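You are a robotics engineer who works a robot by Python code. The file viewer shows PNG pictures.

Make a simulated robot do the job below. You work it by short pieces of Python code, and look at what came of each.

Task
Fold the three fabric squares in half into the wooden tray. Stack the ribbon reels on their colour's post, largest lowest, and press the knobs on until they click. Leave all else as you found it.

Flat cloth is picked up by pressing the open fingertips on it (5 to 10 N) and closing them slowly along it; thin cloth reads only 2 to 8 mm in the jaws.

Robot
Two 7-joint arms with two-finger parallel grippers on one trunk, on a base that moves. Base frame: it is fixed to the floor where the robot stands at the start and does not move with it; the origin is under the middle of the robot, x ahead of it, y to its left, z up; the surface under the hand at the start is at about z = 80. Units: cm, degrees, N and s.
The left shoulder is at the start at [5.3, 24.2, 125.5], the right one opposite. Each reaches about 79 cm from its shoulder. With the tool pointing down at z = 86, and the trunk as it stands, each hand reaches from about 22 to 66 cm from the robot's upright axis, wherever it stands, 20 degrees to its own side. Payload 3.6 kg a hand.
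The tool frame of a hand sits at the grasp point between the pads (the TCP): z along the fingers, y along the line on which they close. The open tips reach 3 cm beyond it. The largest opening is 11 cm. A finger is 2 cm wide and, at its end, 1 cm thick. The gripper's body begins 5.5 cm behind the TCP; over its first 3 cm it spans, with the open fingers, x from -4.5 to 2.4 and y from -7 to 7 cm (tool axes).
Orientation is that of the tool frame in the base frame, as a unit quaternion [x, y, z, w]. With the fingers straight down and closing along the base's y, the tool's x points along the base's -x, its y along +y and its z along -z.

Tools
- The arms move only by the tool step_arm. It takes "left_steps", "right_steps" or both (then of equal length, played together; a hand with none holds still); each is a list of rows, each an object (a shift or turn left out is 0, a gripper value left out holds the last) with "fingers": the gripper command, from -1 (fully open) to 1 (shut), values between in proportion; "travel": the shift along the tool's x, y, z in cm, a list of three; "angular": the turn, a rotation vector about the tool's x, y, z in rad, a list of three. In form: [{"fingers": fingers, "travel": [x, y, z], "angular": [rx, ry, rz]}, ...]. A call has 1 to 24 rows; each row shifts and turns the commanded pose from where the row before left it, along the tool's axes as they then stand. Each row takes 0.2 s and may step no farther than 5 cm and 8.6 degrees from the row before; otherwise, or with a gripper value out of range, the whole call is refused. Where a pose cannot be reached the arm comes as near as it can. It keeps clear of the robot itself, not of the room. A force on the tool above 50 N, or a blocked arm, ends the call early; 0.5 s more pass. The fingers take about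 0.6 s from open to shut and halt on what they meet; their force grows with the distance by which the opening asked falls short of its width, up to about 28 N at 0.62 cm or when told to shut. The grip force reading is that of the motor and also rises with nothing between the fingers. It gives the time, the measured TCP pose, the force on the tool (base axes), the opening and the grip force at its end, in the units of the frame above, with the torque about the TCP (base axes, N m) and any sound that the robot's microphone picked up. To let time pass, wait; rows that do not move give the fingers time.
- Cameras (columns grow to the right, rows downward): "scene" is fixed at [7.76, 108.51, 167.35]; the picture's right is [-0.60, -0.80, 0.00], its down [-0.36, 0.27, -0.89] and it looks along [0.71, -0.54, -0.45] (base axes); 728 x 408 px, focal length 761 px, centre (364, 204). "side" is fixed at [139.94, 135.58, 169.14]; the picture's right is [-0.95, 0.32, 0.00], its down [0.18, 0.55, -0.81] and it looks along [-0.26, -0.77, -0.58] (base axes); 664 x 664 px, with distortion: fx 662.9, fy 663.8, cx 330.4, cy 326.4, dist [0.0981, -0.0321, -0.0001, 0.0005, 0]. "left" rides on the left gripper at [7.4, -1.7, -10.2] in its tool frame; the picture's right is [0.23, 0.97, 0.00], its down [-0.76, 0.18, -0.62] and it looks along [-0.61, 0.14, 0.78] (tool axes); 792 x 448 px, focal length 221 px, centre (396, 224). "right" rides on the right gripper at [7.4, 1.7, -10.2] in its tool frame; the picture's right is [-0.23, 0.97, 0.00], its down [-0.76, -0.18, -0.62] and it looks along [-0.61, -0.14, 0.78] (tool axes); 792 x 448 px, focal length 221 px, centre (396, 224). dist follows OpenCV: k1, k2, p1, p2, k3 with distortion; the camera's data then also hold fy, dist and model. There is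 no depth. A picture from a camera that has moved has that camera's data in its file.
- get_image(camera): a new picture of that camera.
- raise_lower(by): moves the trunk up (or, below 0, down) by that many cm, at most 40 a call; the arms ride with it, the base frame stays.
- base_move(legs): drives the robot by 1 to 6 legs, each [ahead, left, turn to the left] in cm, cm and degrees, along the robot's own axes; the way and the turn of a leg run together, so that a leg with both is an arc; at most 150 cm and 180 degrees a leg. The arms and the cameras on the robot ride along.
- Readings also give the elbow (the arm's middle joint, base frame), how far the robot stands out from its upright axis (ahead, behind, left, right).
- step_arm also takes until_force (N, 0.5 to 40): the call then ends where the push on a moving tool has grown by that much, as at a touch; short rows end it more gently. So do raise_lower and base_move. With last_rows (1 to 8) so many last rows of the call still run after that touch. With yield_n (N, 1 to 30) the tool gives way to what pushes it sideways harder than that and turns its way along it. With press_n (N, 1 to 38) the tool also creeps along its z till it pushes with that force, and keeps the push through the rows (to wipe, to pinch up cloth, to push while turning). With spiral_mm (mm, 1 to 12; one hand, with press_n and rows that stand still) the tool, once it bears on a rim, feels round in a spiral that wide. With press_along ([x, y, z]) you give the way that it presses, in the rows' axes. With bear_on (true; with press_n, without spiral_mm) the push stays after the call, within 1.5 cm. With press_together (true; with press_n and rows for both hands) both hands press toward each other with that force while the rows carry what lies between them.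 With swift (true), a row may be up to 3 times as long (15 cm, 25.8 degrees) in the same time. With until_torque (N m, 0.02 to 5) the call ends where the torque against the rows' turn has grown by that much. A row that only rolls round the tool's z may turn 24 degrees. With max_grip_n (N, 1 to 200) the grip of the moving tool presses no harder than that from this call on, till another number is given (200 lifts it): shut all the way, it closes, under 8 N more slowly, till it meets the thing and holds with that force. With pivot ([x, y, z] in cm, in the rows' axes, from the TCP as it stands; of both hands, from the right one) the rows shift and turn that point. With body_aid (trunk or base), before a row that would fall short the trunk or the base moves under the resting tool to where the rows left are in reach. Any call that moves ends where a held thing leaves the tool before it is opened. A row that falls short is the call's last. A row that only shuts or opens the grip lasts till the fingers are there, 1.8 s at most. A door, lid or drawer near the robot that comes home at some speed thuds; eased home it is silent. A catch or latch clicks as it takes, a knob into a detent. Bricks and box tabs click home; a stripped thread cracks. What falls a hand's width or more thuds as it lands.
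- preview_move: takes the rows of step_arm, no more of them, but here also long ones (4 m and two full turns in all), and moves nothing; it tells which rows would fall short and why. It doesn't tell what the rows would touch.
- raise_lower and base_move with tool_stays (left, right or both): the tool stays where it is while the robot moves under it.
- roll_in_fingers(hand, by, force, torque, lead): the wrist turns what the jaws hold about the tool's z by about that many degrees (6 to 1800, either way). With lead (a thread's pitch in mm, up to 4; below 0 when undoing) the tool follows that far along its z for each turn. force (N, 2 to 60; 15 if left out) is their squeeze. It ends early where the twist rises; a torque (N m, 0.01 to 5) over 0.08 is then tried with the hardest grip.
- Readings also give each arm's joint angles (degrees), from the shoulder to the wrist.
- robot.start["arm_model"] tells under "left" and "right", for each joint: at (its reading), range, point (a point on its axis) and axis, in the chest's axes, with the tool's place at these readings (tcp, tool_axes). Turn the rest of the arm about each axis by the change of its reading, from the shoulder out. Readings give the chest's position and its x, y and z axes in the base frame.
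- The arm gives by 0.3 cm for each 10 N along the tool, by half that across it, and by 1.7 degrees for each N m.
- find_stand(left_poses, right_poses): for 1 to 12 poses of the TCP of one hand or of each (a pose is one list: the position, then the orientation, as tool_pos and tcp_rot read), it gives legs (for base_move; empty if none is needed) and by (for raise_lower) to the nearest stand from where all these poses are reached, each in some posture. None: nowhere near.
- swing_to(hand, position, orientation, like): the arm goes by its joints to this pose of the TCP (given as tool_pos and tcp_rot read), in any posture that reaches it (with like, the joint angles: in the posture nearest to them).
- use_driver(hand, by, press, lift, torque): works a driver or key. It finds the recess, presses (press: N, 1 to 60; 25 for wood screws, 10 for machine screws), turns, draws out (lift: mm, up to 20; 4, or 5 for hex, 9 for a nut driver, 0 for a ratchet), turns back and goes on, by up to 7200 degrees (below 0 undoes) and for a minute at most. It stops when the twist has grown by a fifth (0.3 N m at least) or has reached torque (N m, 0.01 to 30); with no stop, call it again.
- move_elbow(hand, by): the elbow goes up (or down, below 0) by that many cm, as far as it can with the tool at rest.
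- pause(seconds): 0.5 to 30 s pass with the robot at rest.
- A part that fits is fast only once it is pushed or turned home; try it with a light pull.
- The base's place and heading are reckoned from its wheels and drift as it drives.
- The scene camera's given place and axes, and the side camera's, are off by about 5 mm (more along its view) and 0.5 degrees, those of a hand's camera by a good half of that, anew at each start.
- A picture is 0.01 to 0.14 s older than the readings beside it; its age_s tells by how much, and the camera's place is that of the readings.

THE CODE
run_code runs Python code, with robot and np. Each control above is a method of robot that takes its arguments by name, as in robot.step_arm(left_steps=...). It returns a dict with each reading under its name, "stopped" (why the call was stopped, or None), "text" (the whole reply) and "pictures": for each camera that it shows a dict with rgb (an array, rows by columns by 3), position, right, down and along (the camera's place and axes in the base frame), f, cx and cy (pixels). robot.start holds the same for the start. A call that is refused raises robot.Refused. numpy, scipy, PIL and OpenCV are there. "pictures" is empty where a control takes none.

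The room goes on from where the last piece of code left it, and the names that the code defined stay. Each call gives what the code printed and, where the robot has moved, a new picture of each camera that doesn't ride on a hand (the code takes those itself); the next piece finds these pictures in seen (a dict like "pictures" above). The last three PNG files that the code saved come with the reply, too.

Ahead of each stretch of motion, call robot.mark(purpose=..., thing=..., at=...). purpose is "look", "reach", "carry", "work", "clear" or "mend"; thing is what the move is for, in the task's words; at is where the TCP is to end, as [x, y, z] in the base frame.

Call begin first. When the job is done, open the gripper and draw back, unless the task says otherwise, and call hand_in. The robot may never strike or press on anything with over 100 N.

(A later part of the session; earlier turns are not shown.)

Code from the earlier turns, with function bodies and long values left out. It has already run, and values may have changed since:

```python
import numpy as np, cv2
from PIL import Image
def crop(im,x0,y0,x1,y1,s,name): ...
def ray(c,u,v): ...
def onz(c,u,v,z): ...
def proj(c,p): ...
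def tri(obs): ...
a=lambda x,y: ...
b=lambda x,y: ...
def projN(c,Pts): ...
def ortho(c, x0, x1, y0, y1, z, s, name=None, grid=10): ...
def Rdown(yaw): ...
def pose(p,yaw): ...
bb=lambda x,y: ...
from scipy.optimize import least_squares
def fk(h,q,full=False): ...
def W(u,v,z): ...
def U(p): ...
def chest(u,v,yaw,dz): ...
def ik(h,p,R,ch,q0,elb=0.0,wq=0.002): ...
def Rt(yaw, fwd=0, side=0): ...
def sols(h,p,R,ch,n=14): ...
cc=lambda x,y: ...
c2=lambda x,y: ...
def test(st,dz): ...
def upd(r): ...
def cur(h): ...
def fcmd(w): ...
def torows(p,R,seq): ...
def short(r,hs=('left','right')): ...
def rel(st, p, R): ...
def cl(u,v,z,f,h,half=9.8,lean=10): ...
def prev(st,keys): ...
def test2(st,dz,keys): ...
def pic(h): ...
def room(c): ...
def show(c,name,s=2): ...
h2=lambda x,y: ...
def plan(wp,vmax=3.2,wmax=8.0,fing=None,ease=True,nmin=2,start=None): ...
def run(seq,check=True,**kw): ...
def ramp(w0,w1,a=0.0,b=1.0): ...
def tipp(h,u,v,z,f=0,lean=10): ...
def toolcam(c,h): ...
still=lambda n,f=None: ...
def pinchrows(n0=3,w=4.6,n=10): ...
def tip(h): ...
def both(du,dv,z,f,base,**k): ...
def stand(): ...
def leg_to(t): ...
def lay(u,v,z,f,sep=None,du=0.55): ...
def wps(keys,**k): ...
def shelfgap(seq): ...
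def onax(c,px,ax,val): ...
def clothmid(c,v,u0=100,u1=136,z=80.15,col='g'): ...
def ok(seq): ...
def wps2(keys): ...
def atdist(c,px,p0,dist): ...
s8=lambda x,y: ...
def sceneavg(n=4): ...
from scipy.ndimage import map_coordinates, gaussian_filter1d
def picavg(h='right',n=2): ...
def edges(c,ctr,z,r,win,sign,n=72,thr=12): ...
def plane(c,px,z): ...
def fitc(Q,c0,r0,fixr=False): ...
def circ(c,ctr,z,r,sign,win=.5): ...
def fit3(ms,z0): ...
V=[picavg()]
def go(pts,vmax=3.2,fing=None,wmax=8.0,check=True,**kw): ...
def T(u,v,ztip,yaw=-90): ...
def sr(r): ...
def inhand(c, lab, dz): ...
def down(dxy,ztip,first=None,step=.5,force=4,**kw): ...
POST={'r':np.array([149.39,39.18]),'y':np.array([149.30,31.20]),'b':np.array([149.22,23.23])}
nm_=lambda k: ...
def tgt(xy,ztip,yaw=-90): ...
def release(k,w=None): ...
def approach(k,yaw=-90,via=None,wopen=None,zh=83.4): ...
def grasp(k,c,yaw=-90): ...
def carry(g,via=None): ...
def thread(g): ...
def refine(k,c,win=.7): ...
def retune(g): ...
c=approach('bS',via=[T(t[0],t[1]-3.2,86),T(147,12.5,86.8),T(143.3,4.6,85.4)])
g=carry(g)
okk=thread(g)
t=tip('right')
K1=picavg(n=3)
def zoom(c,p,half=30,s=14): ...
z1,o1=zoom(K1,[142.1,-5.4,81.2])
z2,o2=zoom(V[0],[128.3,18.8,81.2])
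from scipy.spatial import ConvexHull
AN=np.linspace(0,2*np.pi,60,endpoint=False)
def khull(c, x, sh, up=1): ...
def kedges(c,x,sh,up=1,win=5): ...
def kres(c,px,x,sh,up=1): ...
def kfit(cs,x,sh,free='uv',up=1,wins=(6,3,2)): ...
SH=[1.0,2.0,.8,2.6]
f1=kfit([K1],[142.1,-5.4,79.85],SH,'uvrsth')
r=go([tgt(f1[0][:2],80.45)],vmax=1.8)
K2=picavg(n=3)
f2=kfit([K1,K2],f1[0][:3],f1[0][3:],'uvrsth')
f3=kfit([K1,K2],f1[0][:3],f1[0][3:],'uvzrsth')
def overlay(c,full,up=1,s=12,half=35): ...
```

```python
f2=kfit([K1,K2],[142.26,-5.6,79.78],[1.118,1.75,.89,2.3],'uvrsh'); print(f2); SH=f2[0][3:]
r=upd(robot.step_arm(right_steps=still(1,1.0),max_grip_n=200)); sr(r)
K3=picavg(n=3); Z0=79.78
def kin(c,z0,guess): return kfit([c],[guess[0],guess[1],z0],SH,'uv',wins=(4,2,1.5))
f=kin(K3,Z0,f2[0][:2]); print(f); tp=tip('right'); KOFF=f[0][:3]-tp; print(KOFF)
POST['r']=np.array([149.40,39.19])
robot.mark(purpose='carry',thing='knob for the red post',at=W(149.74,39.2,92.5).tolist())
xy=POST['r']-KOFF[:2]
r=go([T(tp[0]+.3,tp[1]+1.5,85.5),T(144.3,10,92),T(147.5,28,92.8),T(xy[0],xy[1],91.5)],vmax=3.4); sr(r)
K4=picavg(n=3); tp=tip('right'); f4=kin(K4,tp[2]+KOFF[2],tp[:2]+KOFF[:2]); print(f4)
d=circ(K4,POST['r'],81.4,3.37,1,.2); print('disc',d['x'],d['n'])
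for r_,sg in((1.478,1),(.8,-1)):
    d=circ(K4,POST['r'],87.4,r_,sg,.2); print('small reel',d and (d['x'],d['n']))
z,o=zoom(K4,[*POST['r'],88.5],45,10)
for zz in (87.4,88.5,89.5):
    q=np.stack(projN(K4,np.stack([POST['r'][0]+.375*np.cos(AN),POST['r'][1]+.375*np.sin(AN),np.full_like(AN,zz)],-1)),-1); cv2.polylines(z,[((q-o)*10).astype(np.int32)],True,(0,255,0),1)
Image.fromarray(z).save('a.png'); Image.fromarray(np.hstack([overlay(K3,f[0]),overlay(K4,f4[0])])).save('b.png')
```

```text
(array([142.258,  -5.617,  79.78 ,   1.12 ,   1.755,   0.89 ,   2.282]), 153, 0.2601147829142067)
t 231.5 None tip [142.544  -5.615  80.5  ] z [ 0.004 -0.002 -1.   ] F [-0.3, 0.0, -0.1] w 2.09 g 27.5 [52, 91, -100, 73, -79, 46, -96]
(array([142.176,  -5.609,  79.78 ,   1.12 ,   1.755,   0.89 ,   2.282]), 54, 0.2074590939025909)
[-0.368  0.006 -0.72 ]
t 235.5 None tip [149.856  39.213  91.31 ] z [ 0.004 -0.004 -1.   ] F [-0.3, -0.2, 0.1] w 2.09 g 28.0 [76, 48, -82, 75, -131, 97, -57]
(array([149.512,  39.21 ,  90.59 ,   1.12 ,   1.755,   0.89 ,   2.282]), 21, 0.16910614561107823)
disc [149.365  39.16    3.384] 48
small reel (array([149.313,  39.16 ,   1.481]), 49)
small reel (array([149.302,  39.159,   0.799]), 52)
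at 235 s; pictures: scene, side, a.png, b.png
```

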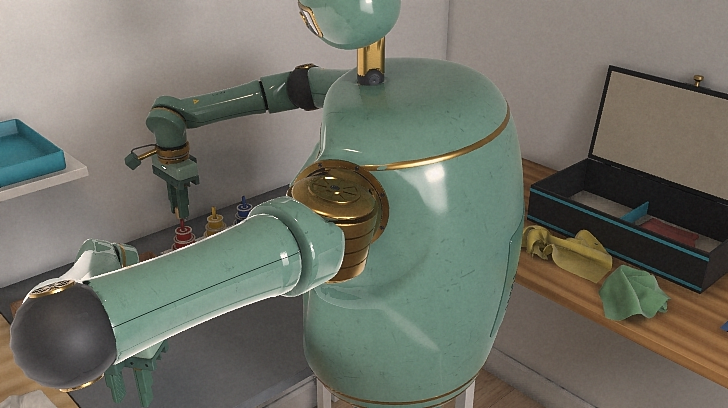

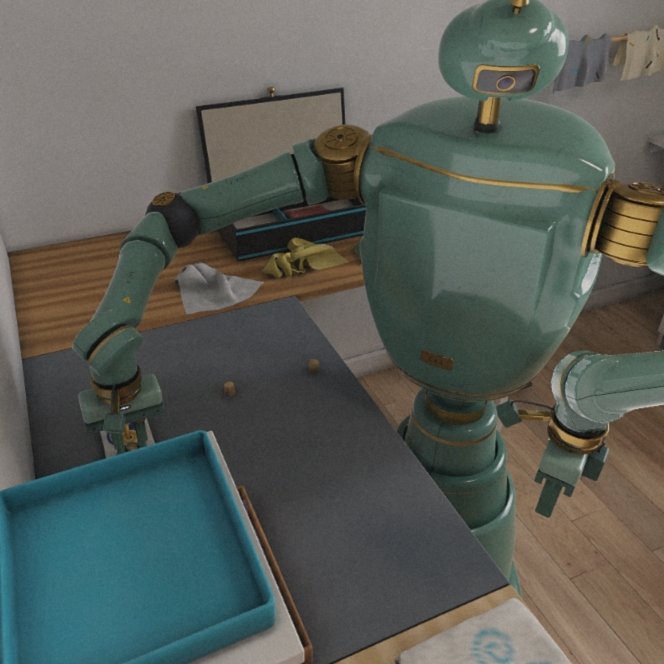

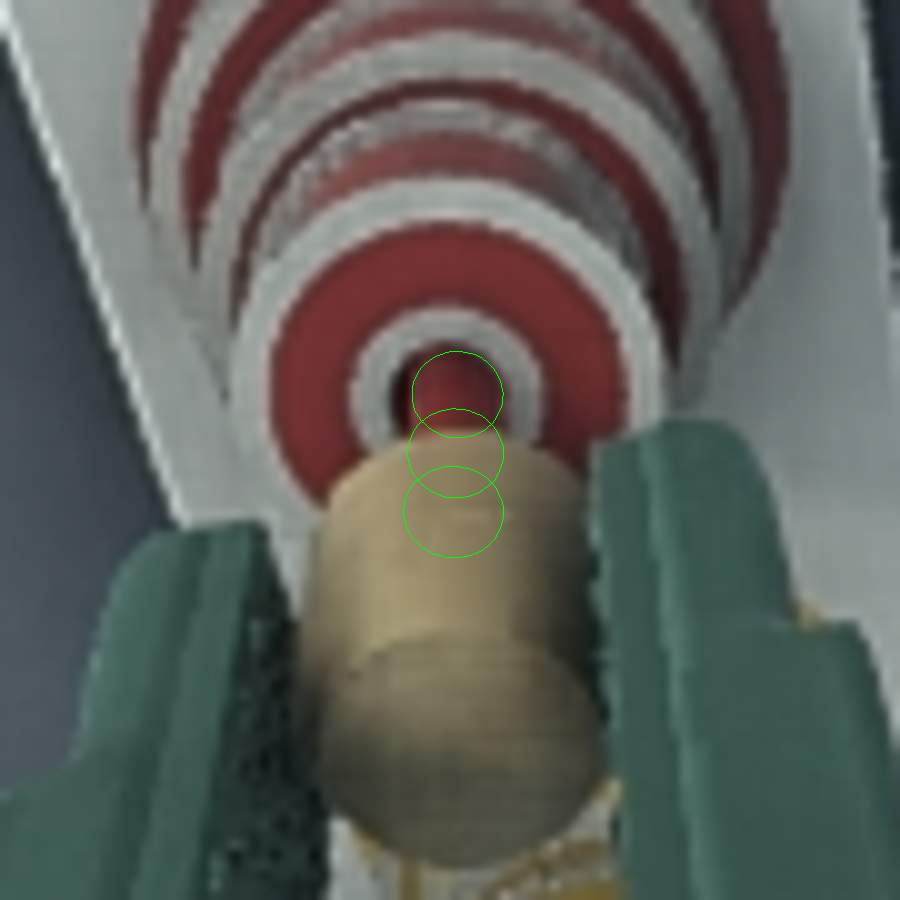

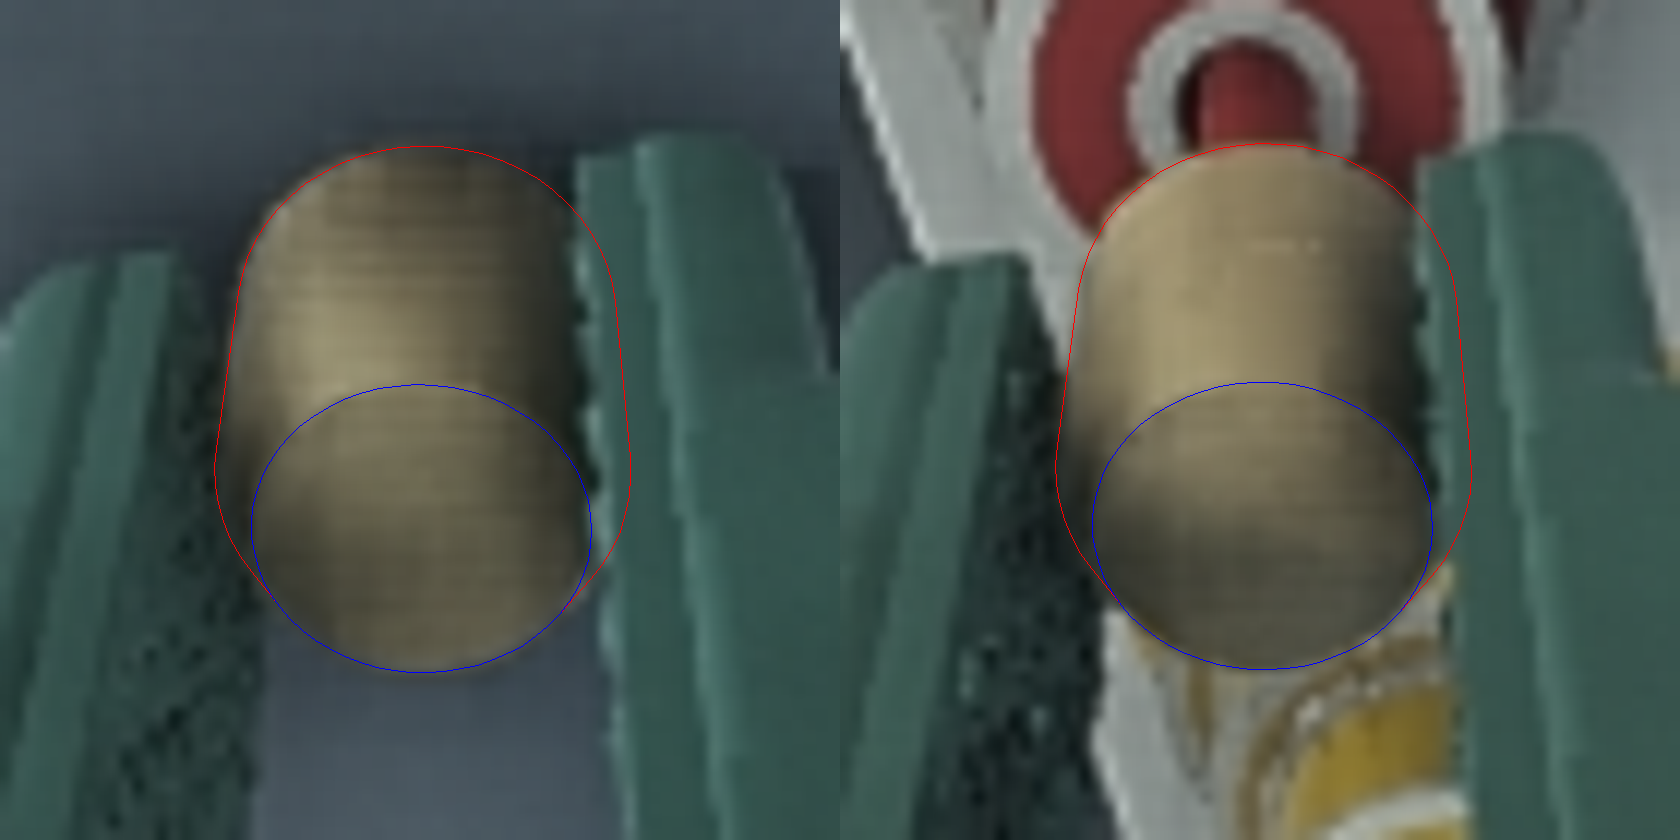

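```python
robot.mark(purpose='work',thing='knob on the red post (press until it clicks)',at=W(149.75,39.18,92.3).tolist())
r=down((-0.10,-0.03),88.6,step=.2,force=5); sr(r); print(r['right_torque'])
c=picavg(); z,o=zoom(c,[*POST['r'],88.5],45,8); Image.fromarray(z).save('a.png')
```

```text
t 237.9 stopped in row 10 (right hand): the force on the tool changed by as much as was asked; the commanded pose now lies on the row's line, as far along as the tool got tip [149.783  39.18   89.83 ] z [ 0.004 -0.004 -1.   ] F [-0.1, -0.5, 1.4] w 2.09 g 27.9 [75, 47, -82, 74, -131, 95, -56]
  > stopped in row 10 (right hand): the force on the tool changed by as much as was asked; the commanded pose now lies on the row's line, as far along as the tool got
[0.0, -0.02, 0.0]
at 238 s; pictures: scene, side, a.png
```

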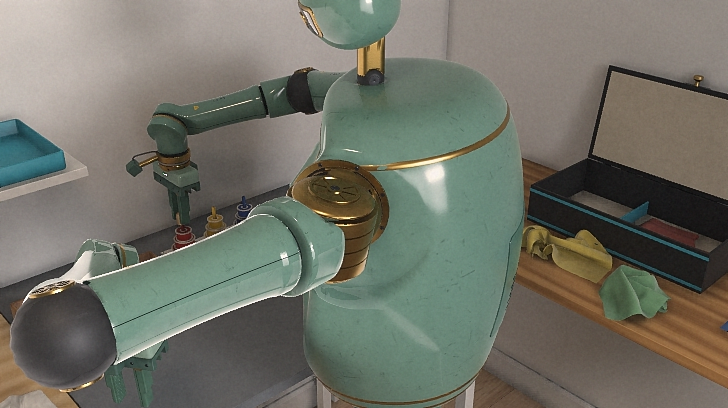

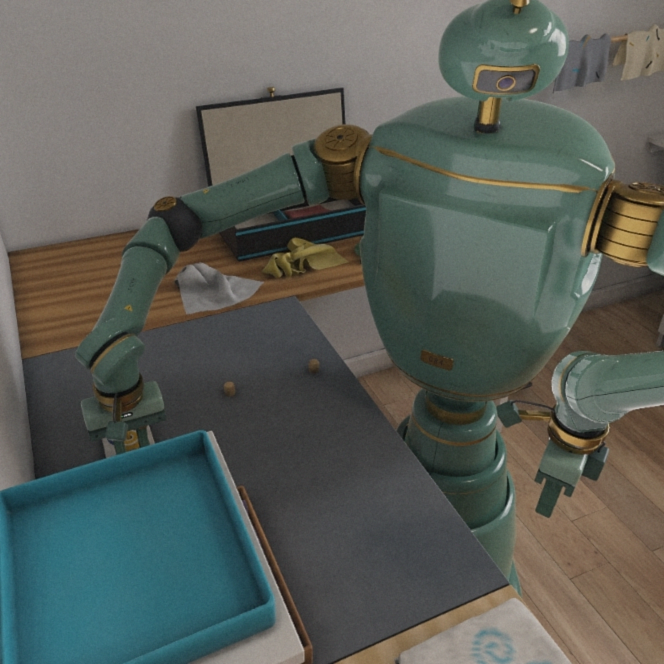

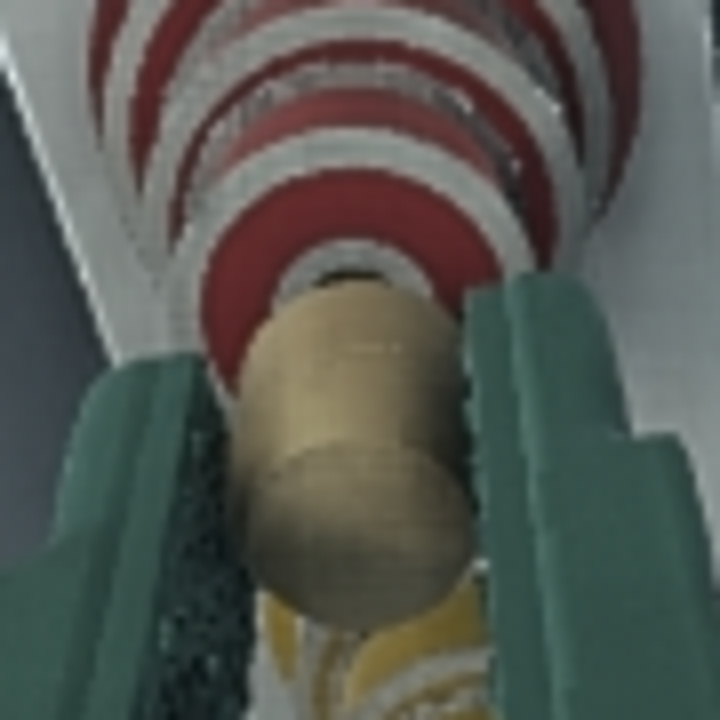

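```python
r=upd(robot.step_arm(right_steps=still(7),press_n=22)); sr(r); print(r['text'])
c=picavg(); z,o=zoom(c,[*POST['r'],88.5],45,8); Image.fromarray(z).save('a.png')
```

```text
t 239.7 None tip [149.813  39.206  88.93 ] z [ 0.007 -0.002 -1.   ] F [0.1, -1.5, 15.5] w 2.1 g 27.7 [74, 46, -82, 73, -131, 94, -56]
  > heard: snap
clock: 239.7
left_tool_pos: [91.89, 85.35, 98.04]
left_tcp_rot: [0.909, -0.416, 0.033, 0.014]
left_ft_force: [1.1, -0.2, -0.1]
left_mean force: [0.98, -0.23, 0.0]
left_torque: [0.04, 0.13, 0.01]
left_gripper_width: 3.01
left_finger_force: 0.0
left_joint angles: [105.7, 61.7, -121.1, 131.9, -122.3, 78.7, -41.4]
left_elbow: [66.4, 97.6, 127.19]
right_tool_pos: [145.53, 52.88, 91.93]
right_tcp_rot: [0.675, 0.738, 0.002, 0.003]
right_ft_force: [0.1, -1.5, 15.5]
right_mean force: [0.3, -1.25, 13.41]
right_torque: [-0.06, -0.01, -0.02]
right_gripper_width: 2.1
right_finger_force: 27.7
right_joint angles: [73.5, 46.4, -81.6, 72.9, -130.6, 93.7, -56.3]
right_elbow: [131.8, 28.23, 117.19]
right joints allow a turn about the tool's z of: [240.0, -120.0]
trunk travel left (down, up): [-37.1, 39.2]
robot x, y, heading: [81.9, 44.72, 40.1]
stands out: [62.0, 30.0, 58.0, 51.0]
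chest position: [84.4, 46.83, 125.73]
chest axes: [[0.7606, 0.6429, -0.0907], [-0.6456, 0.7637, -0.0006], [0.0689, 0.059, 0.9959]]
heard: snap
at 240 s; pictures: scene, side, a.png
```

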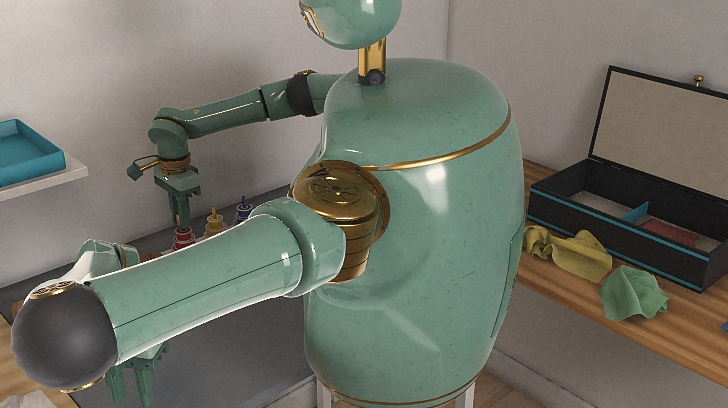

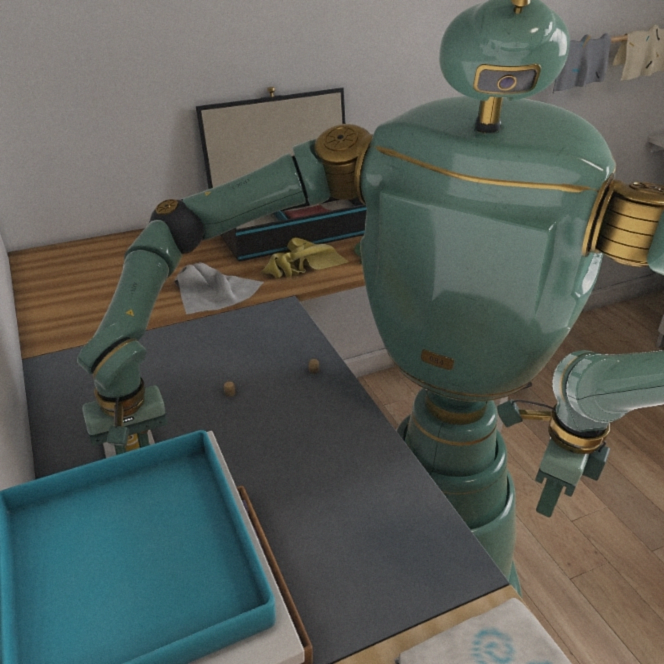

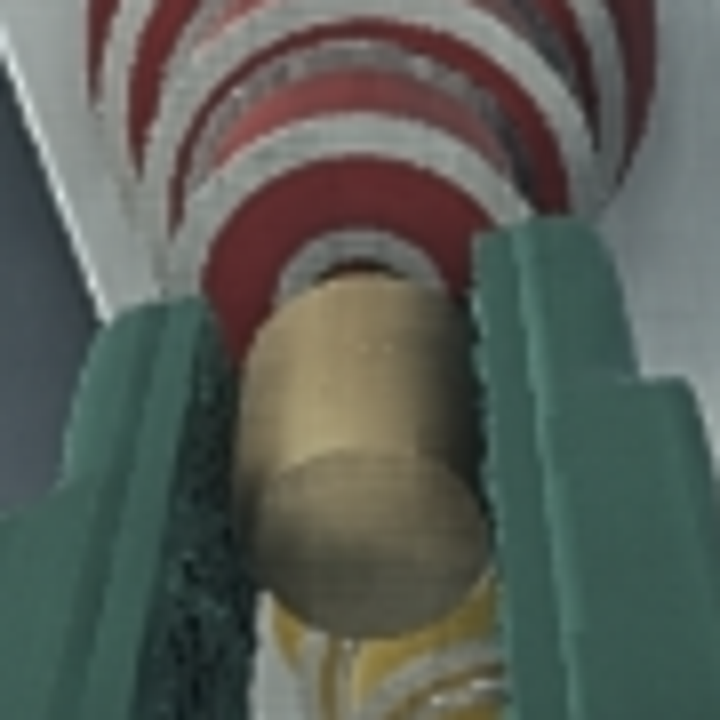

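```python
rr=robot.get_image(camera='right'); print({k:v for k,v in rr.items() if k.startswith('right_')})
def kz(c,xy,z0):
    best=None
    for z in np.arange(z0-1,z0+.6,.2):
        f=kfit([c],[xy[0],xy[1],z],SH,'z',wins=(2,1.5))
        if best is None or f[1]>best[1]: best=f
    return best
c=picavg(n=3); f=kz(c,(149.43,39.2),89.0); print(f); Image.fromarray(overlay(c,f[0])).save('a.png')
```

```text
{}
Traceback (most recent call last):
  File "code65", line 23, in kfit
    s=least_squares(f,full[idx],loss='cauchy',f_scale=.3,diff_step=None); full[idx]=s.x; e=f(s.x)
  File "code65", line 22, in f
    z=full.copy(); z[idx]=y; return np.concatenate([kres(c,px,z[:3],z[3:],up) for c,px in zip(cs,E)])
                                                    ~~~~^^^^^^^^^^^^^^^^^^^^^
  File "code65", line 16, in kres
    H=khull(c,x,sh,up); return (px@H.equations[:,:2].T+H.equations[:,2]).max(1)
  File "code65", line 6, in khull
    return ConvexHull(np.stack(projN(c,Pp),-1))
scipy.spatial._qhull.QhullError: QH6421 qhull internal error (qh_maxsimplex): qh.MAXwidth required for qh_maxsimplex.  Used to estimate determinate

While executing:  | qhull i Qt
Options selected for Qhull 2020.2.r 2020/08/31:
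  run-id 261191840  incidence  Qtriangulate  _pre-merge  _zero-centrum
  _max-width  0  Error-roundoff 8.6e-12  _one-merge 4.3e-11
  _near-inside 2.1e-10  Visible-distance 1.7e-11  U-max-coplanar 1.7e-11
  Width-outside 3.4e-11  _wide-facet 1e-10  _maxoutside 5.1e-11

A Qhull internal error has occurred.  Please send the input and output to
qhull_bug@qhull.org. If you can duplicate the error with logging ('T4z'), please
include the log file.
at 240 s; pictures: none, as the robot has not moved
```

```python
def kscore(c,x):
    H=khull(c,x,SH); pts=H.points[H.vertices]; ctr=pts.mean(0); n=pts-ctr; n/=np.linalg.norm(n,axis=1)[:,None]
    sel=np.abs(n[:,1])>.75; a_=pts[sel]-.9*n[sel]-.5; b_=pts[sel]+.9*n[sel]-.5
    dd=np.stack([map_coordinates(c['f32'][...,k],[a_[:,1],a_[:,0]],order=1)-map_coordinates(c['f32'][...,k],[b_[:,1],b_[:,0]],order=1) for k in range(3)],1)
    return np.sqrt(np.linalg.norm(dd,axis=1)).mean()
def kz(c,xy,lo=88,hi=90):
    zs=np.arange(lo,hi,.03); s=[kscore(c,[xy[0],xy[1],z]) for z in zs]; return zs[int(np.argmax(s))]
zk=kz(c,(149.43,39.19)); print('knob bottom',zk,'check hover',kz(K4,(149.51,39.21),90,91.5))
A=overlay(c,np.r_[149.43,39.19,zk,SH])
def nudge(dz,n=1,**kw):
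    p,R=cur('right'); return upd(robot.step_arm(right_steps=torows(p,R,[(p+[0,0,dz*(i+1)/n],R,None) for i in range(n)])+still(2),**kw))
r=nudge(.4,2); sr(r); print(r.get('right_mean force'))
Image.fromarray(A).save('a.png')
```

```text
knob bottom 89.05000000000004 check hover 90.57000000000002
t 240.6 None tip [149.815  39.205  88.92 ] z [ 0.004 -0.002 -1.   ] F [0.6, -0.3, 6.4] w 2.09 g 28.4 [74, 46, -82, 73, -130, 94, -56]
[0.59, -0.56, 6.75]
at 241 s; pictures: scene, side, a.png
```

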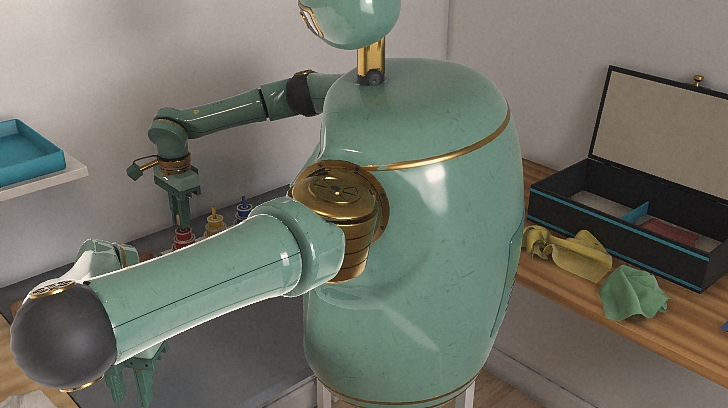

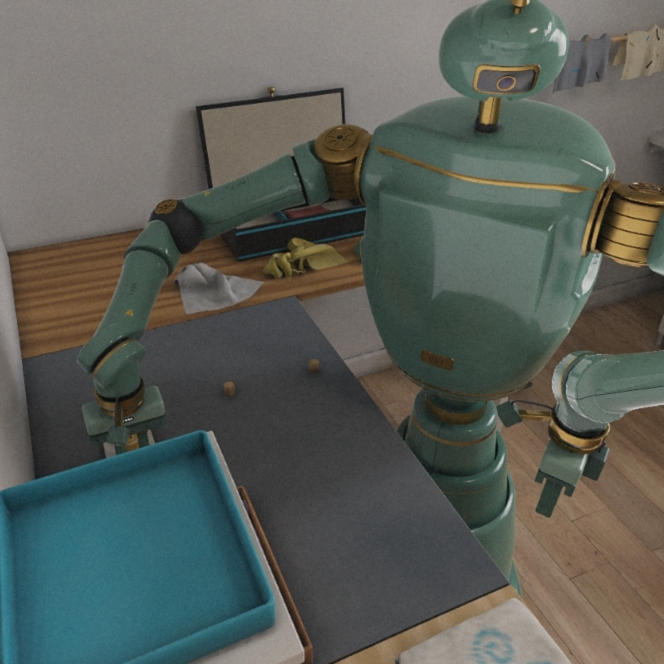

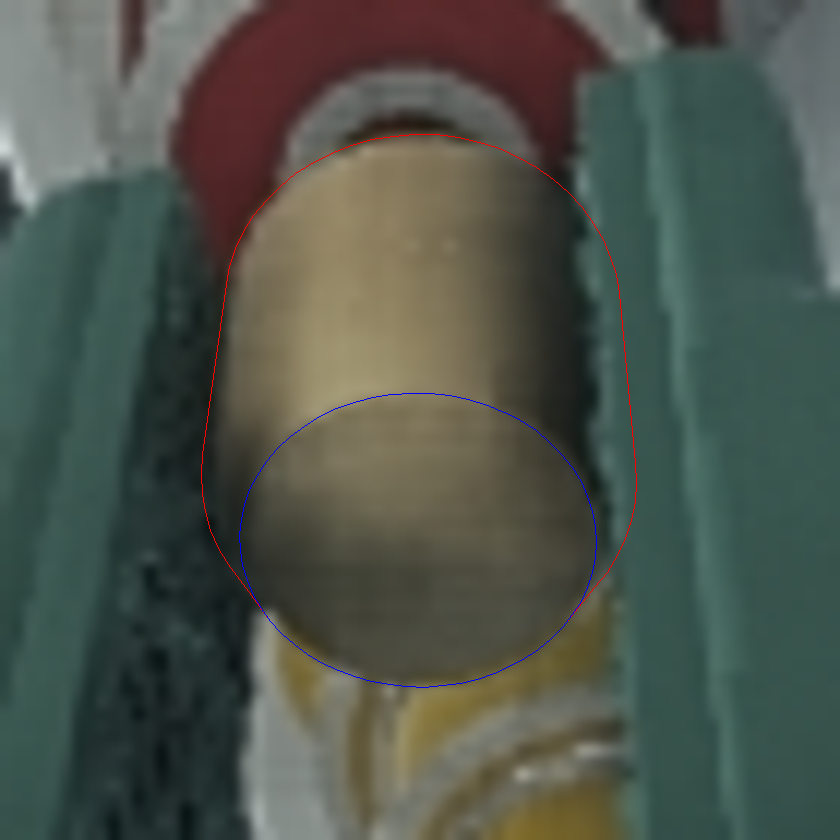

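```python
r=nudge(.42,2); sr(r); print(r.get('right_mean force'))
c=picavg(n=3); zk=kz(c,(149.43,39.19)); d=circ(c,POST['r'],81.4,3.37,1,.2); print('knob bottom',zk,'disc',d and (d['x'],d['n']))
Image.fromarray(overlay(c,np.r_[149.43,39.19,zk,SH])).save('a.png')
```

```text
t 241.5 None tip [149.808  39.205  88.92 ] z [-0.001 -0.001 -1.   ] F [1.1, 1.8, -1.4] w 2.09 g 28.2 [74, 46, -82, 73, -130, 94, -56]
[1.06, 1.65, -1.42]
knob bottom 89.08000000000004 disc (array([149.383,  39.205,   3.361]), 47)
at 242 s; pictures: scene, side, a.png
```

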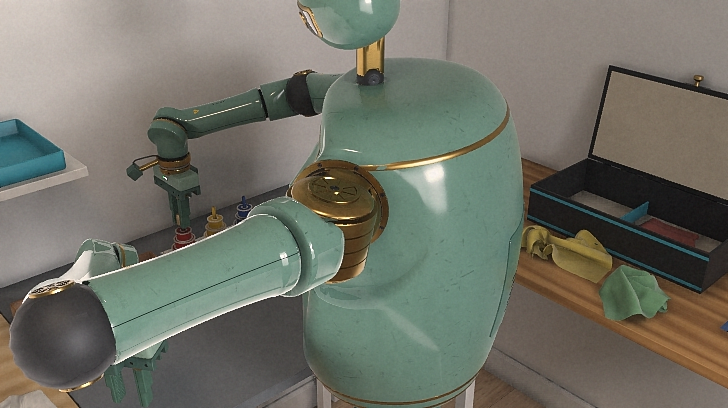

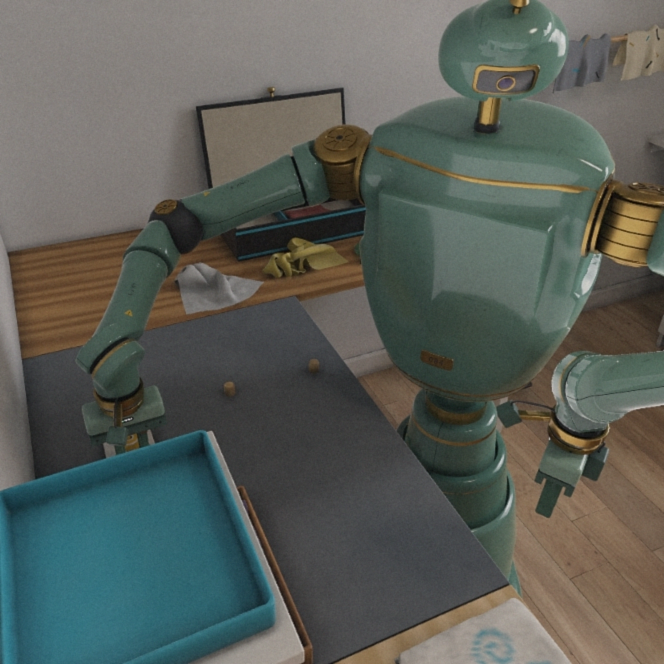

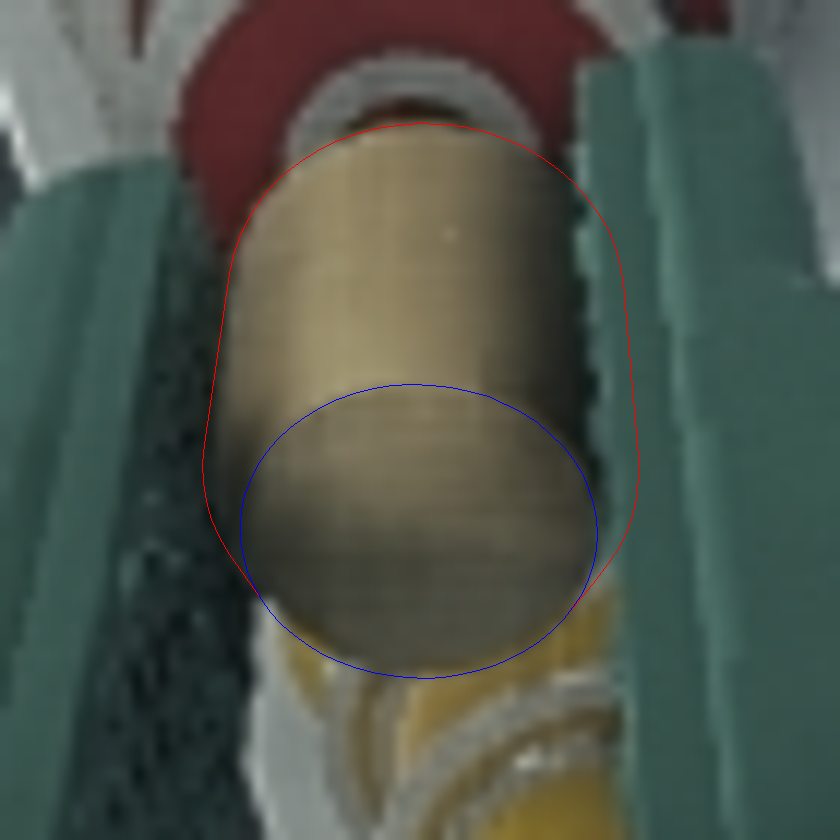

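```python
print(tip('right'), stand())
print(POST)
```

```text
[149.808  39.205  88.92 ] [85.681 36.964 34.8  ]
{'r': array([149.4 ,  39.19]), 'y': array([149.3,  31.2]), 'b': array([149.29,  23.27])}
at 242 s; pictures: none, as the robot has not moved
```

```python
robot.mark(purpose='work',thing='knob on the red post (light pull)',at=W(149.81,39.2,92.03).tolist())
r=nudge(0.12,1); sr(r)
c=picavg(n=3); print('knob bottom z',kz(c,(149.42,39.2)))
show(c,'a.png',1)
```

```text
t 242.2 None tip [149.778  39.208  88.92 ] z [-0.001 -0.001 -1.   ] F [-0.5, 2.3, -4.2] w 2.09 g 27.7 [74, 47, -82, 73, -130, 94, -56]
knob bottom z 89.08000000000004
at 242 s; pictures: scene, side, a.png
```

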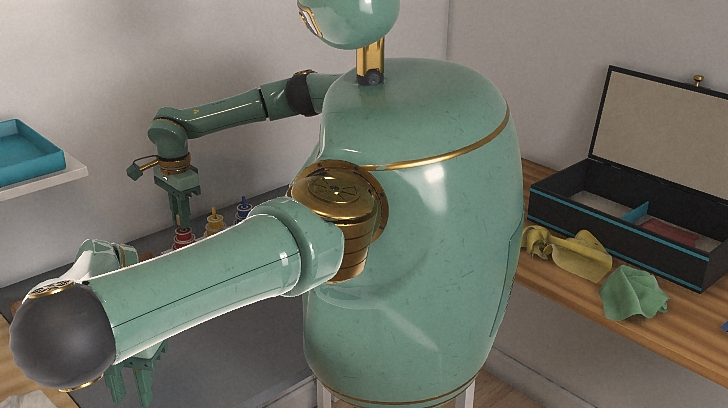

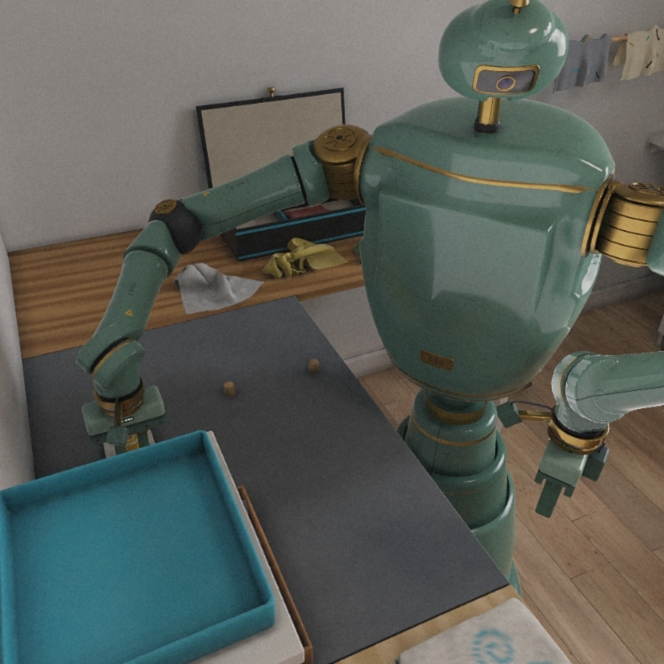

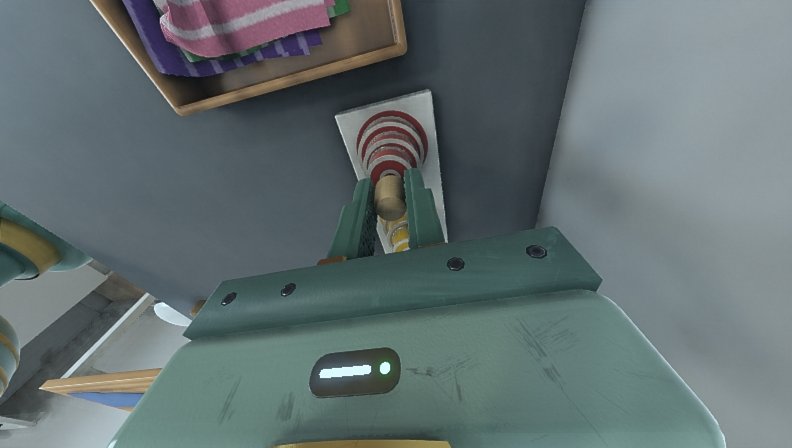

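```python
robot.mark(purpose='clear',thing='knob on the red post',at=W(149.8,39.2,96).tolist())
r=upd(robot.step_arm(right_steps=still(1,fcmd(3.8)))); sr(r)
k2=(128.4,18.9)
robot.mark(purpose='reach',thing='second knob',at=W(k2[0],k2[1],83.45).tolist())
r=go([T(149.7,39.2,92.6),T(146.5,37,94.2),T(135,25,91),tgt((k2[0]+.3,k2[1]+.3),86),tgt(k2,84)],vmax=3.4); sr(r)
K1=picavg(n=3)
f=kfit([K1],[k2[0],k2[1],79.8],SH,'uv'); print(f)
show(K1,'a.png',1)
```

```text
t 243.7 None tip [149.72   39.125  88.96 ] z [-0.002 -0.004 -1.   ] F [-0.2, -0.2, -0.1] w 3.78 g 0.0 [74, 47, -82, 73, -130, 94, -56]
t 246.4 None tip [128.762  18.848  84.   ] z [-0.    -0.003 -1.   ] F [-0.2, 0.0, 0.1] w 3.78 g 0.0 [51, 89, -91, 128, -140, 67, -25]
(array([128.03 ,  18.638,  79.8  ,   1.12 ,   1.755,   0.89 ,   2.282]), 80, 0.18327331846869177)
at 246 s; pictures: scene, side, a.png
```

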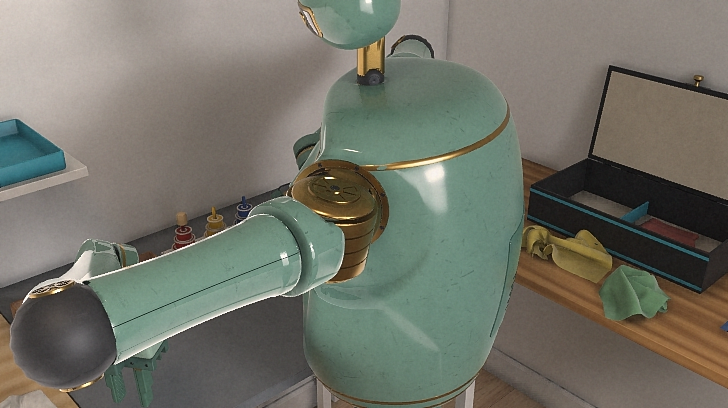

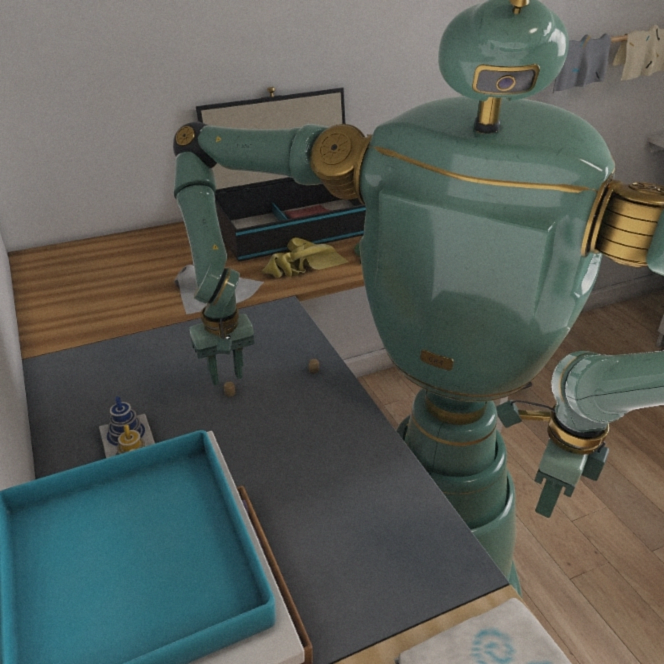

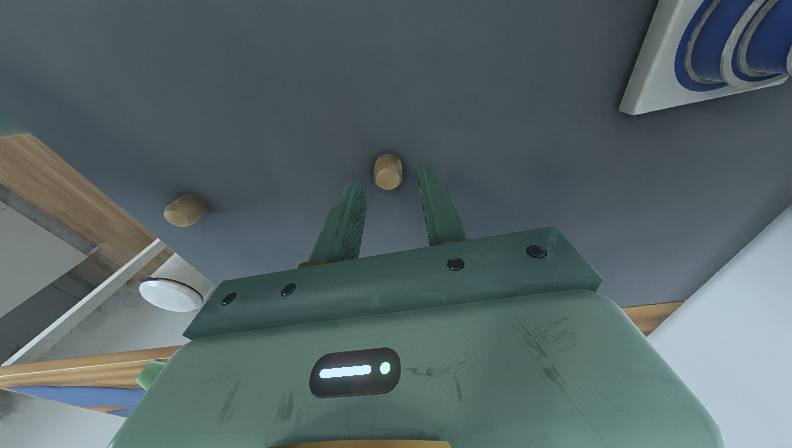

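```python
f3=kfit([K1],[109.9,19.3,79.8],SH,'uv',wins=(10,6,3,2)); print('k3',f3)
k2=f[0][:2].copy()
robot.mark(purpose='reach',thing='second knob',at=W(k2[0]+.34,k2[1],83.45).tolist())
r=go([tgt(k2,80.45)],vmax=1.8); sr(r)
r=upd(robot.step_arm(right_steps=still(1,1.0))); sr(r)
K2=picavg(n=3); g=kin(K2,79.78,k2); print(g)
KOFF=g[0][:3]-tip('right'); print(KOFF)
crop
show(K2,'a.png',1)
```

```text
k3 (array([109.255,  19.079,  79.8  ,   1.12 ,   1.755,   0.89 ,   2.282]), 79, 0.20490331500983103)
t 247.6 None tip [128.396  18.729  80.54 ] z [ 0.006  0.003 -1.   ] F [-0.2, 0.0, 0.2] w 3.78 g 0.1 [48, 85, -93, 124, -144, 62, -20]
t 248.1 None tip [128.426  18.737  80.53 ] z [ 0.006  0.003 -1.   ] F [-0.2, -0.3, 1.0] w 2.11 g 27.3 [48, 85, -93, 124, -144, 62, -20]
(array([128.062,  18.646,  79.78 ,   1.12 ,   1.755,   0.89 ,   2.282]), 53, 0.1761386518310852)
[-0.364 -0.091 -0.75 ]
at 248 s; pictures: scene, side, a.png
```

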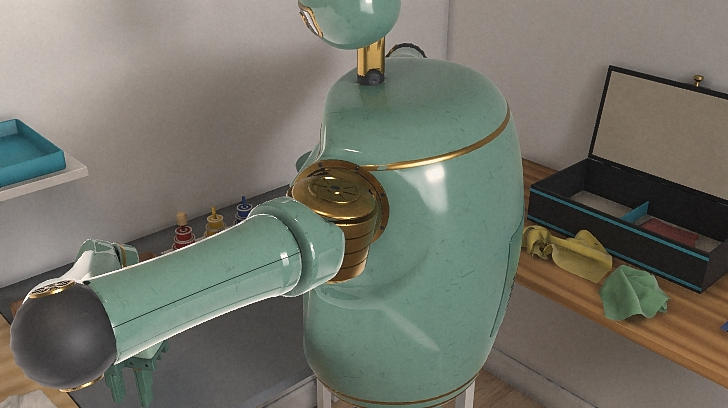

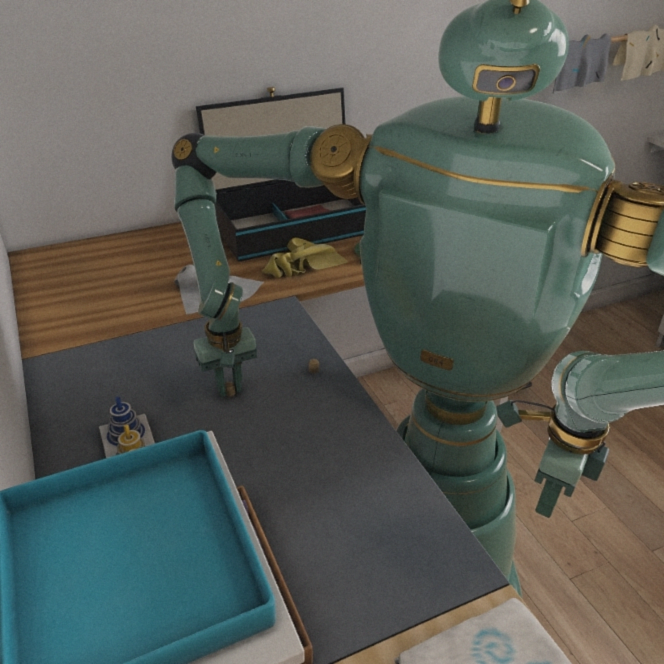

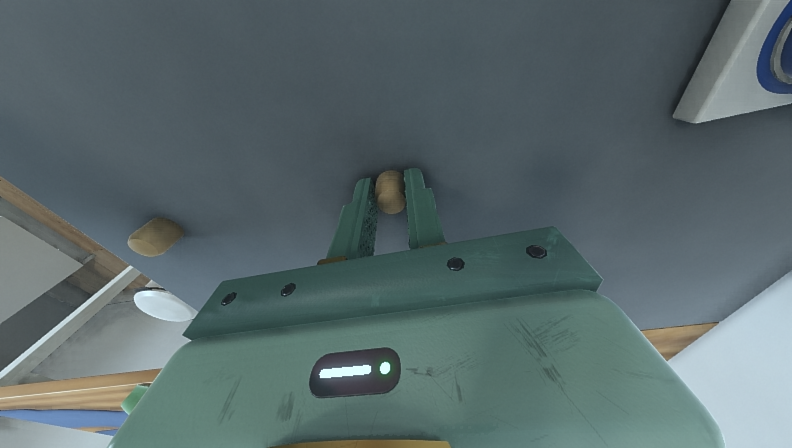

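```python
P=POST['y']+[0.02,0.02]; aim=P-KOFF[:2]
robot.mark(purpose='carry',thing='second knob to the yellow post',at=W(aim[0],aim[1],92.8).tolist())
r=go([T(128.9,19.1,83),T(134,23,88.5),T(144,29.6,92.8),T(aim[0]-.8,aim[1]-.1,92.6),T(aim[0],aim[1],91.5)],vmax=3.4); sr(r)
K3=picavg(n=3); t=tip('right')
g=kin(K3,t[2]+KOFF[2],t[:2]+KOFF[:2]); print('knob',g, g[0][:3]-t)
for nm,z,rr in (('disc',81.4,3.37),('small',87.4,1.478)):
    for sg in (1,-1):
        try:
            q=circ(K3,P,z,rr,sg)
            if q: print(nm,sg,q['x'],q['n'],q['rms'])
        except Exception as e: print(nm,sg,e)
show(K3,'a.png',1)
```

```text
t 250.6 None tip [149.707  31.277  91.46 ] z [-0.007  0.005 -1.   ] F [-0.4, 0.0, 0.1] w 2.1 g 28.4 [74, 60, -81, 83, -128, 95, -60]
knob (array([149.377,  31.164,  90.71 ,   1.12 ,   1.755,   0.89 ,   2.282]), 22, 0.28496522117590356) [-0.33  -0.113 -0.75 ]
disc 1 [149.283  31.186   3.383] 50 0.020154460570400386
disc -1 [149.2    30.917   3.04 ] 31 0.027607379635566753
small 1 [149.243  31.128   1.482] 48 0.013044051850705587
small -1 [149.239  31.141   1.808] 45 0.015518037217782684
at 251 s; pictures: scene, side, a.png
```

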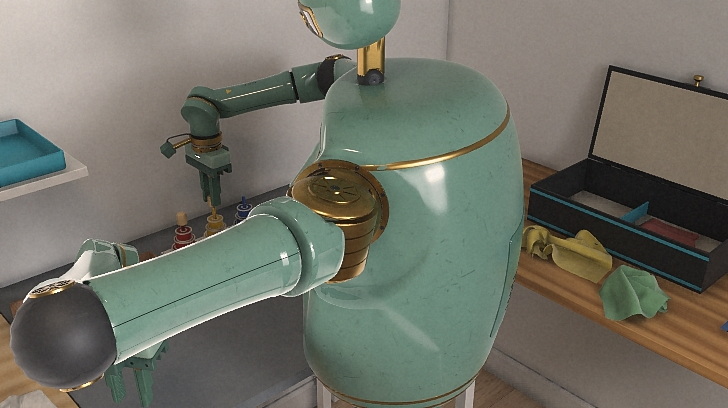

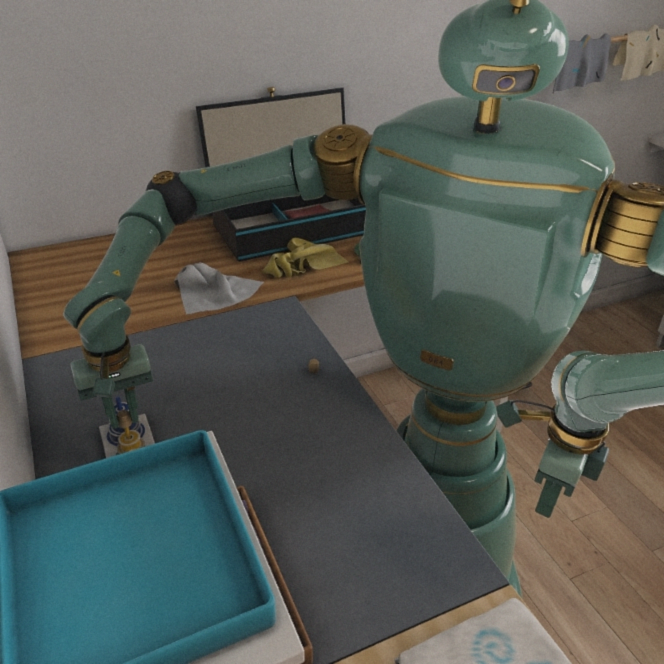

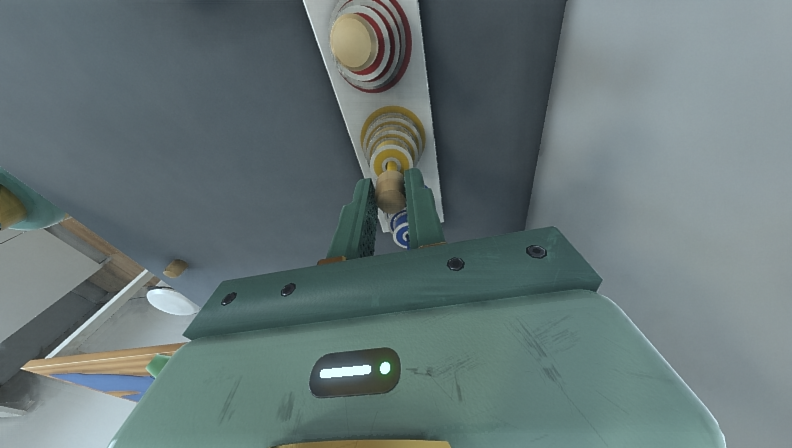

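```python
robot.mark(purpose='work',thing='press the second knob on the yellow post',at=W(149.65,31.29,92.7).tolist())
r=down((-0.06,0.01),88.9,step=.2,force=5); sr(r)
```

```text
t 253.2 stopped in row 11 (right hand): the force on the tool changed by as much as was asked; the commanded pose now lies on the row's line, as far along as the tool got tip [149.709  31.288  89.84 ] z [-0.007  0.002 -1.   ] F [-0.4, -1.1, 1.9] w 2.1 g 27.7 [72, 59, -81, 82, -127, 92, -60]
  > stopped in row 11 (right hand): the force on the tool changed by as much as was asked; the commanded pose now lies on the row's line, as far along as the tool got
at 253 s; pictures: scene, side
```

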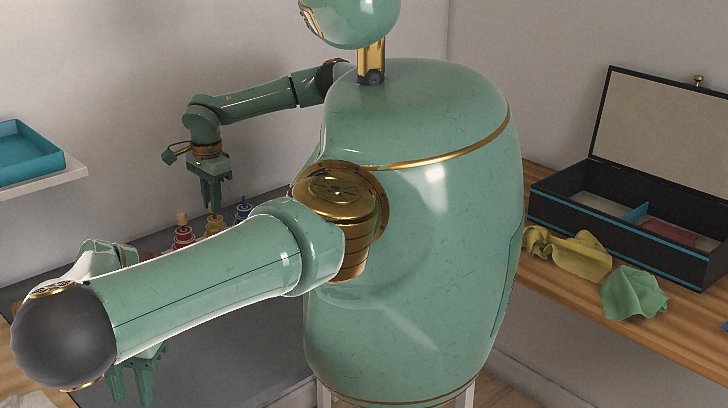

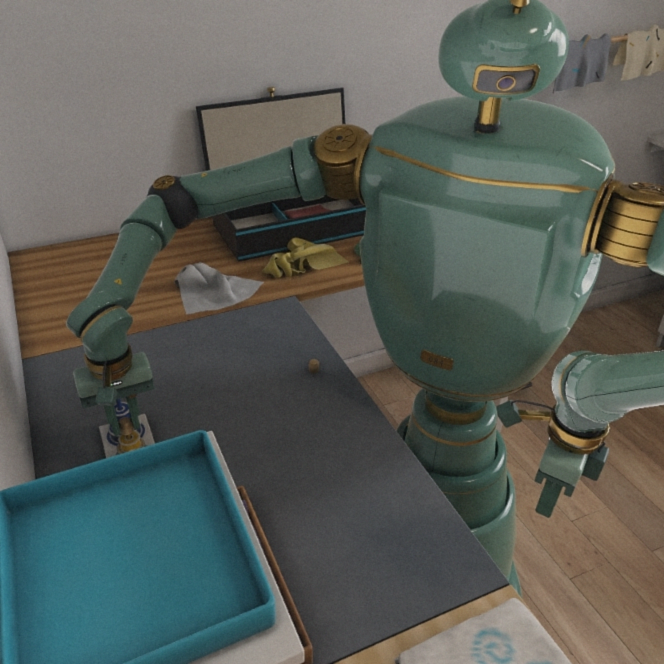

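```python
r=upd(robot.step_arm(right_steps=still(4),press_n=18)); sr(r)
c=picavg(n=3); t=tip('right'); print('knob bottom z',kz(c,(149.31,31.2)))
show(c,'a.png',1)
```

```text
t 254.4 None tip [149.719  31.327  89.52 ] z [-0.001  0.004 -1.   ] F [0.2, -1.8, 14.1] w 2.11 g 28.0 [71, 59, -81, 82, -127, 92, -60]
knob bottom z 89.11000000000004
at 254 s; pictures: scene, side, a.png
```

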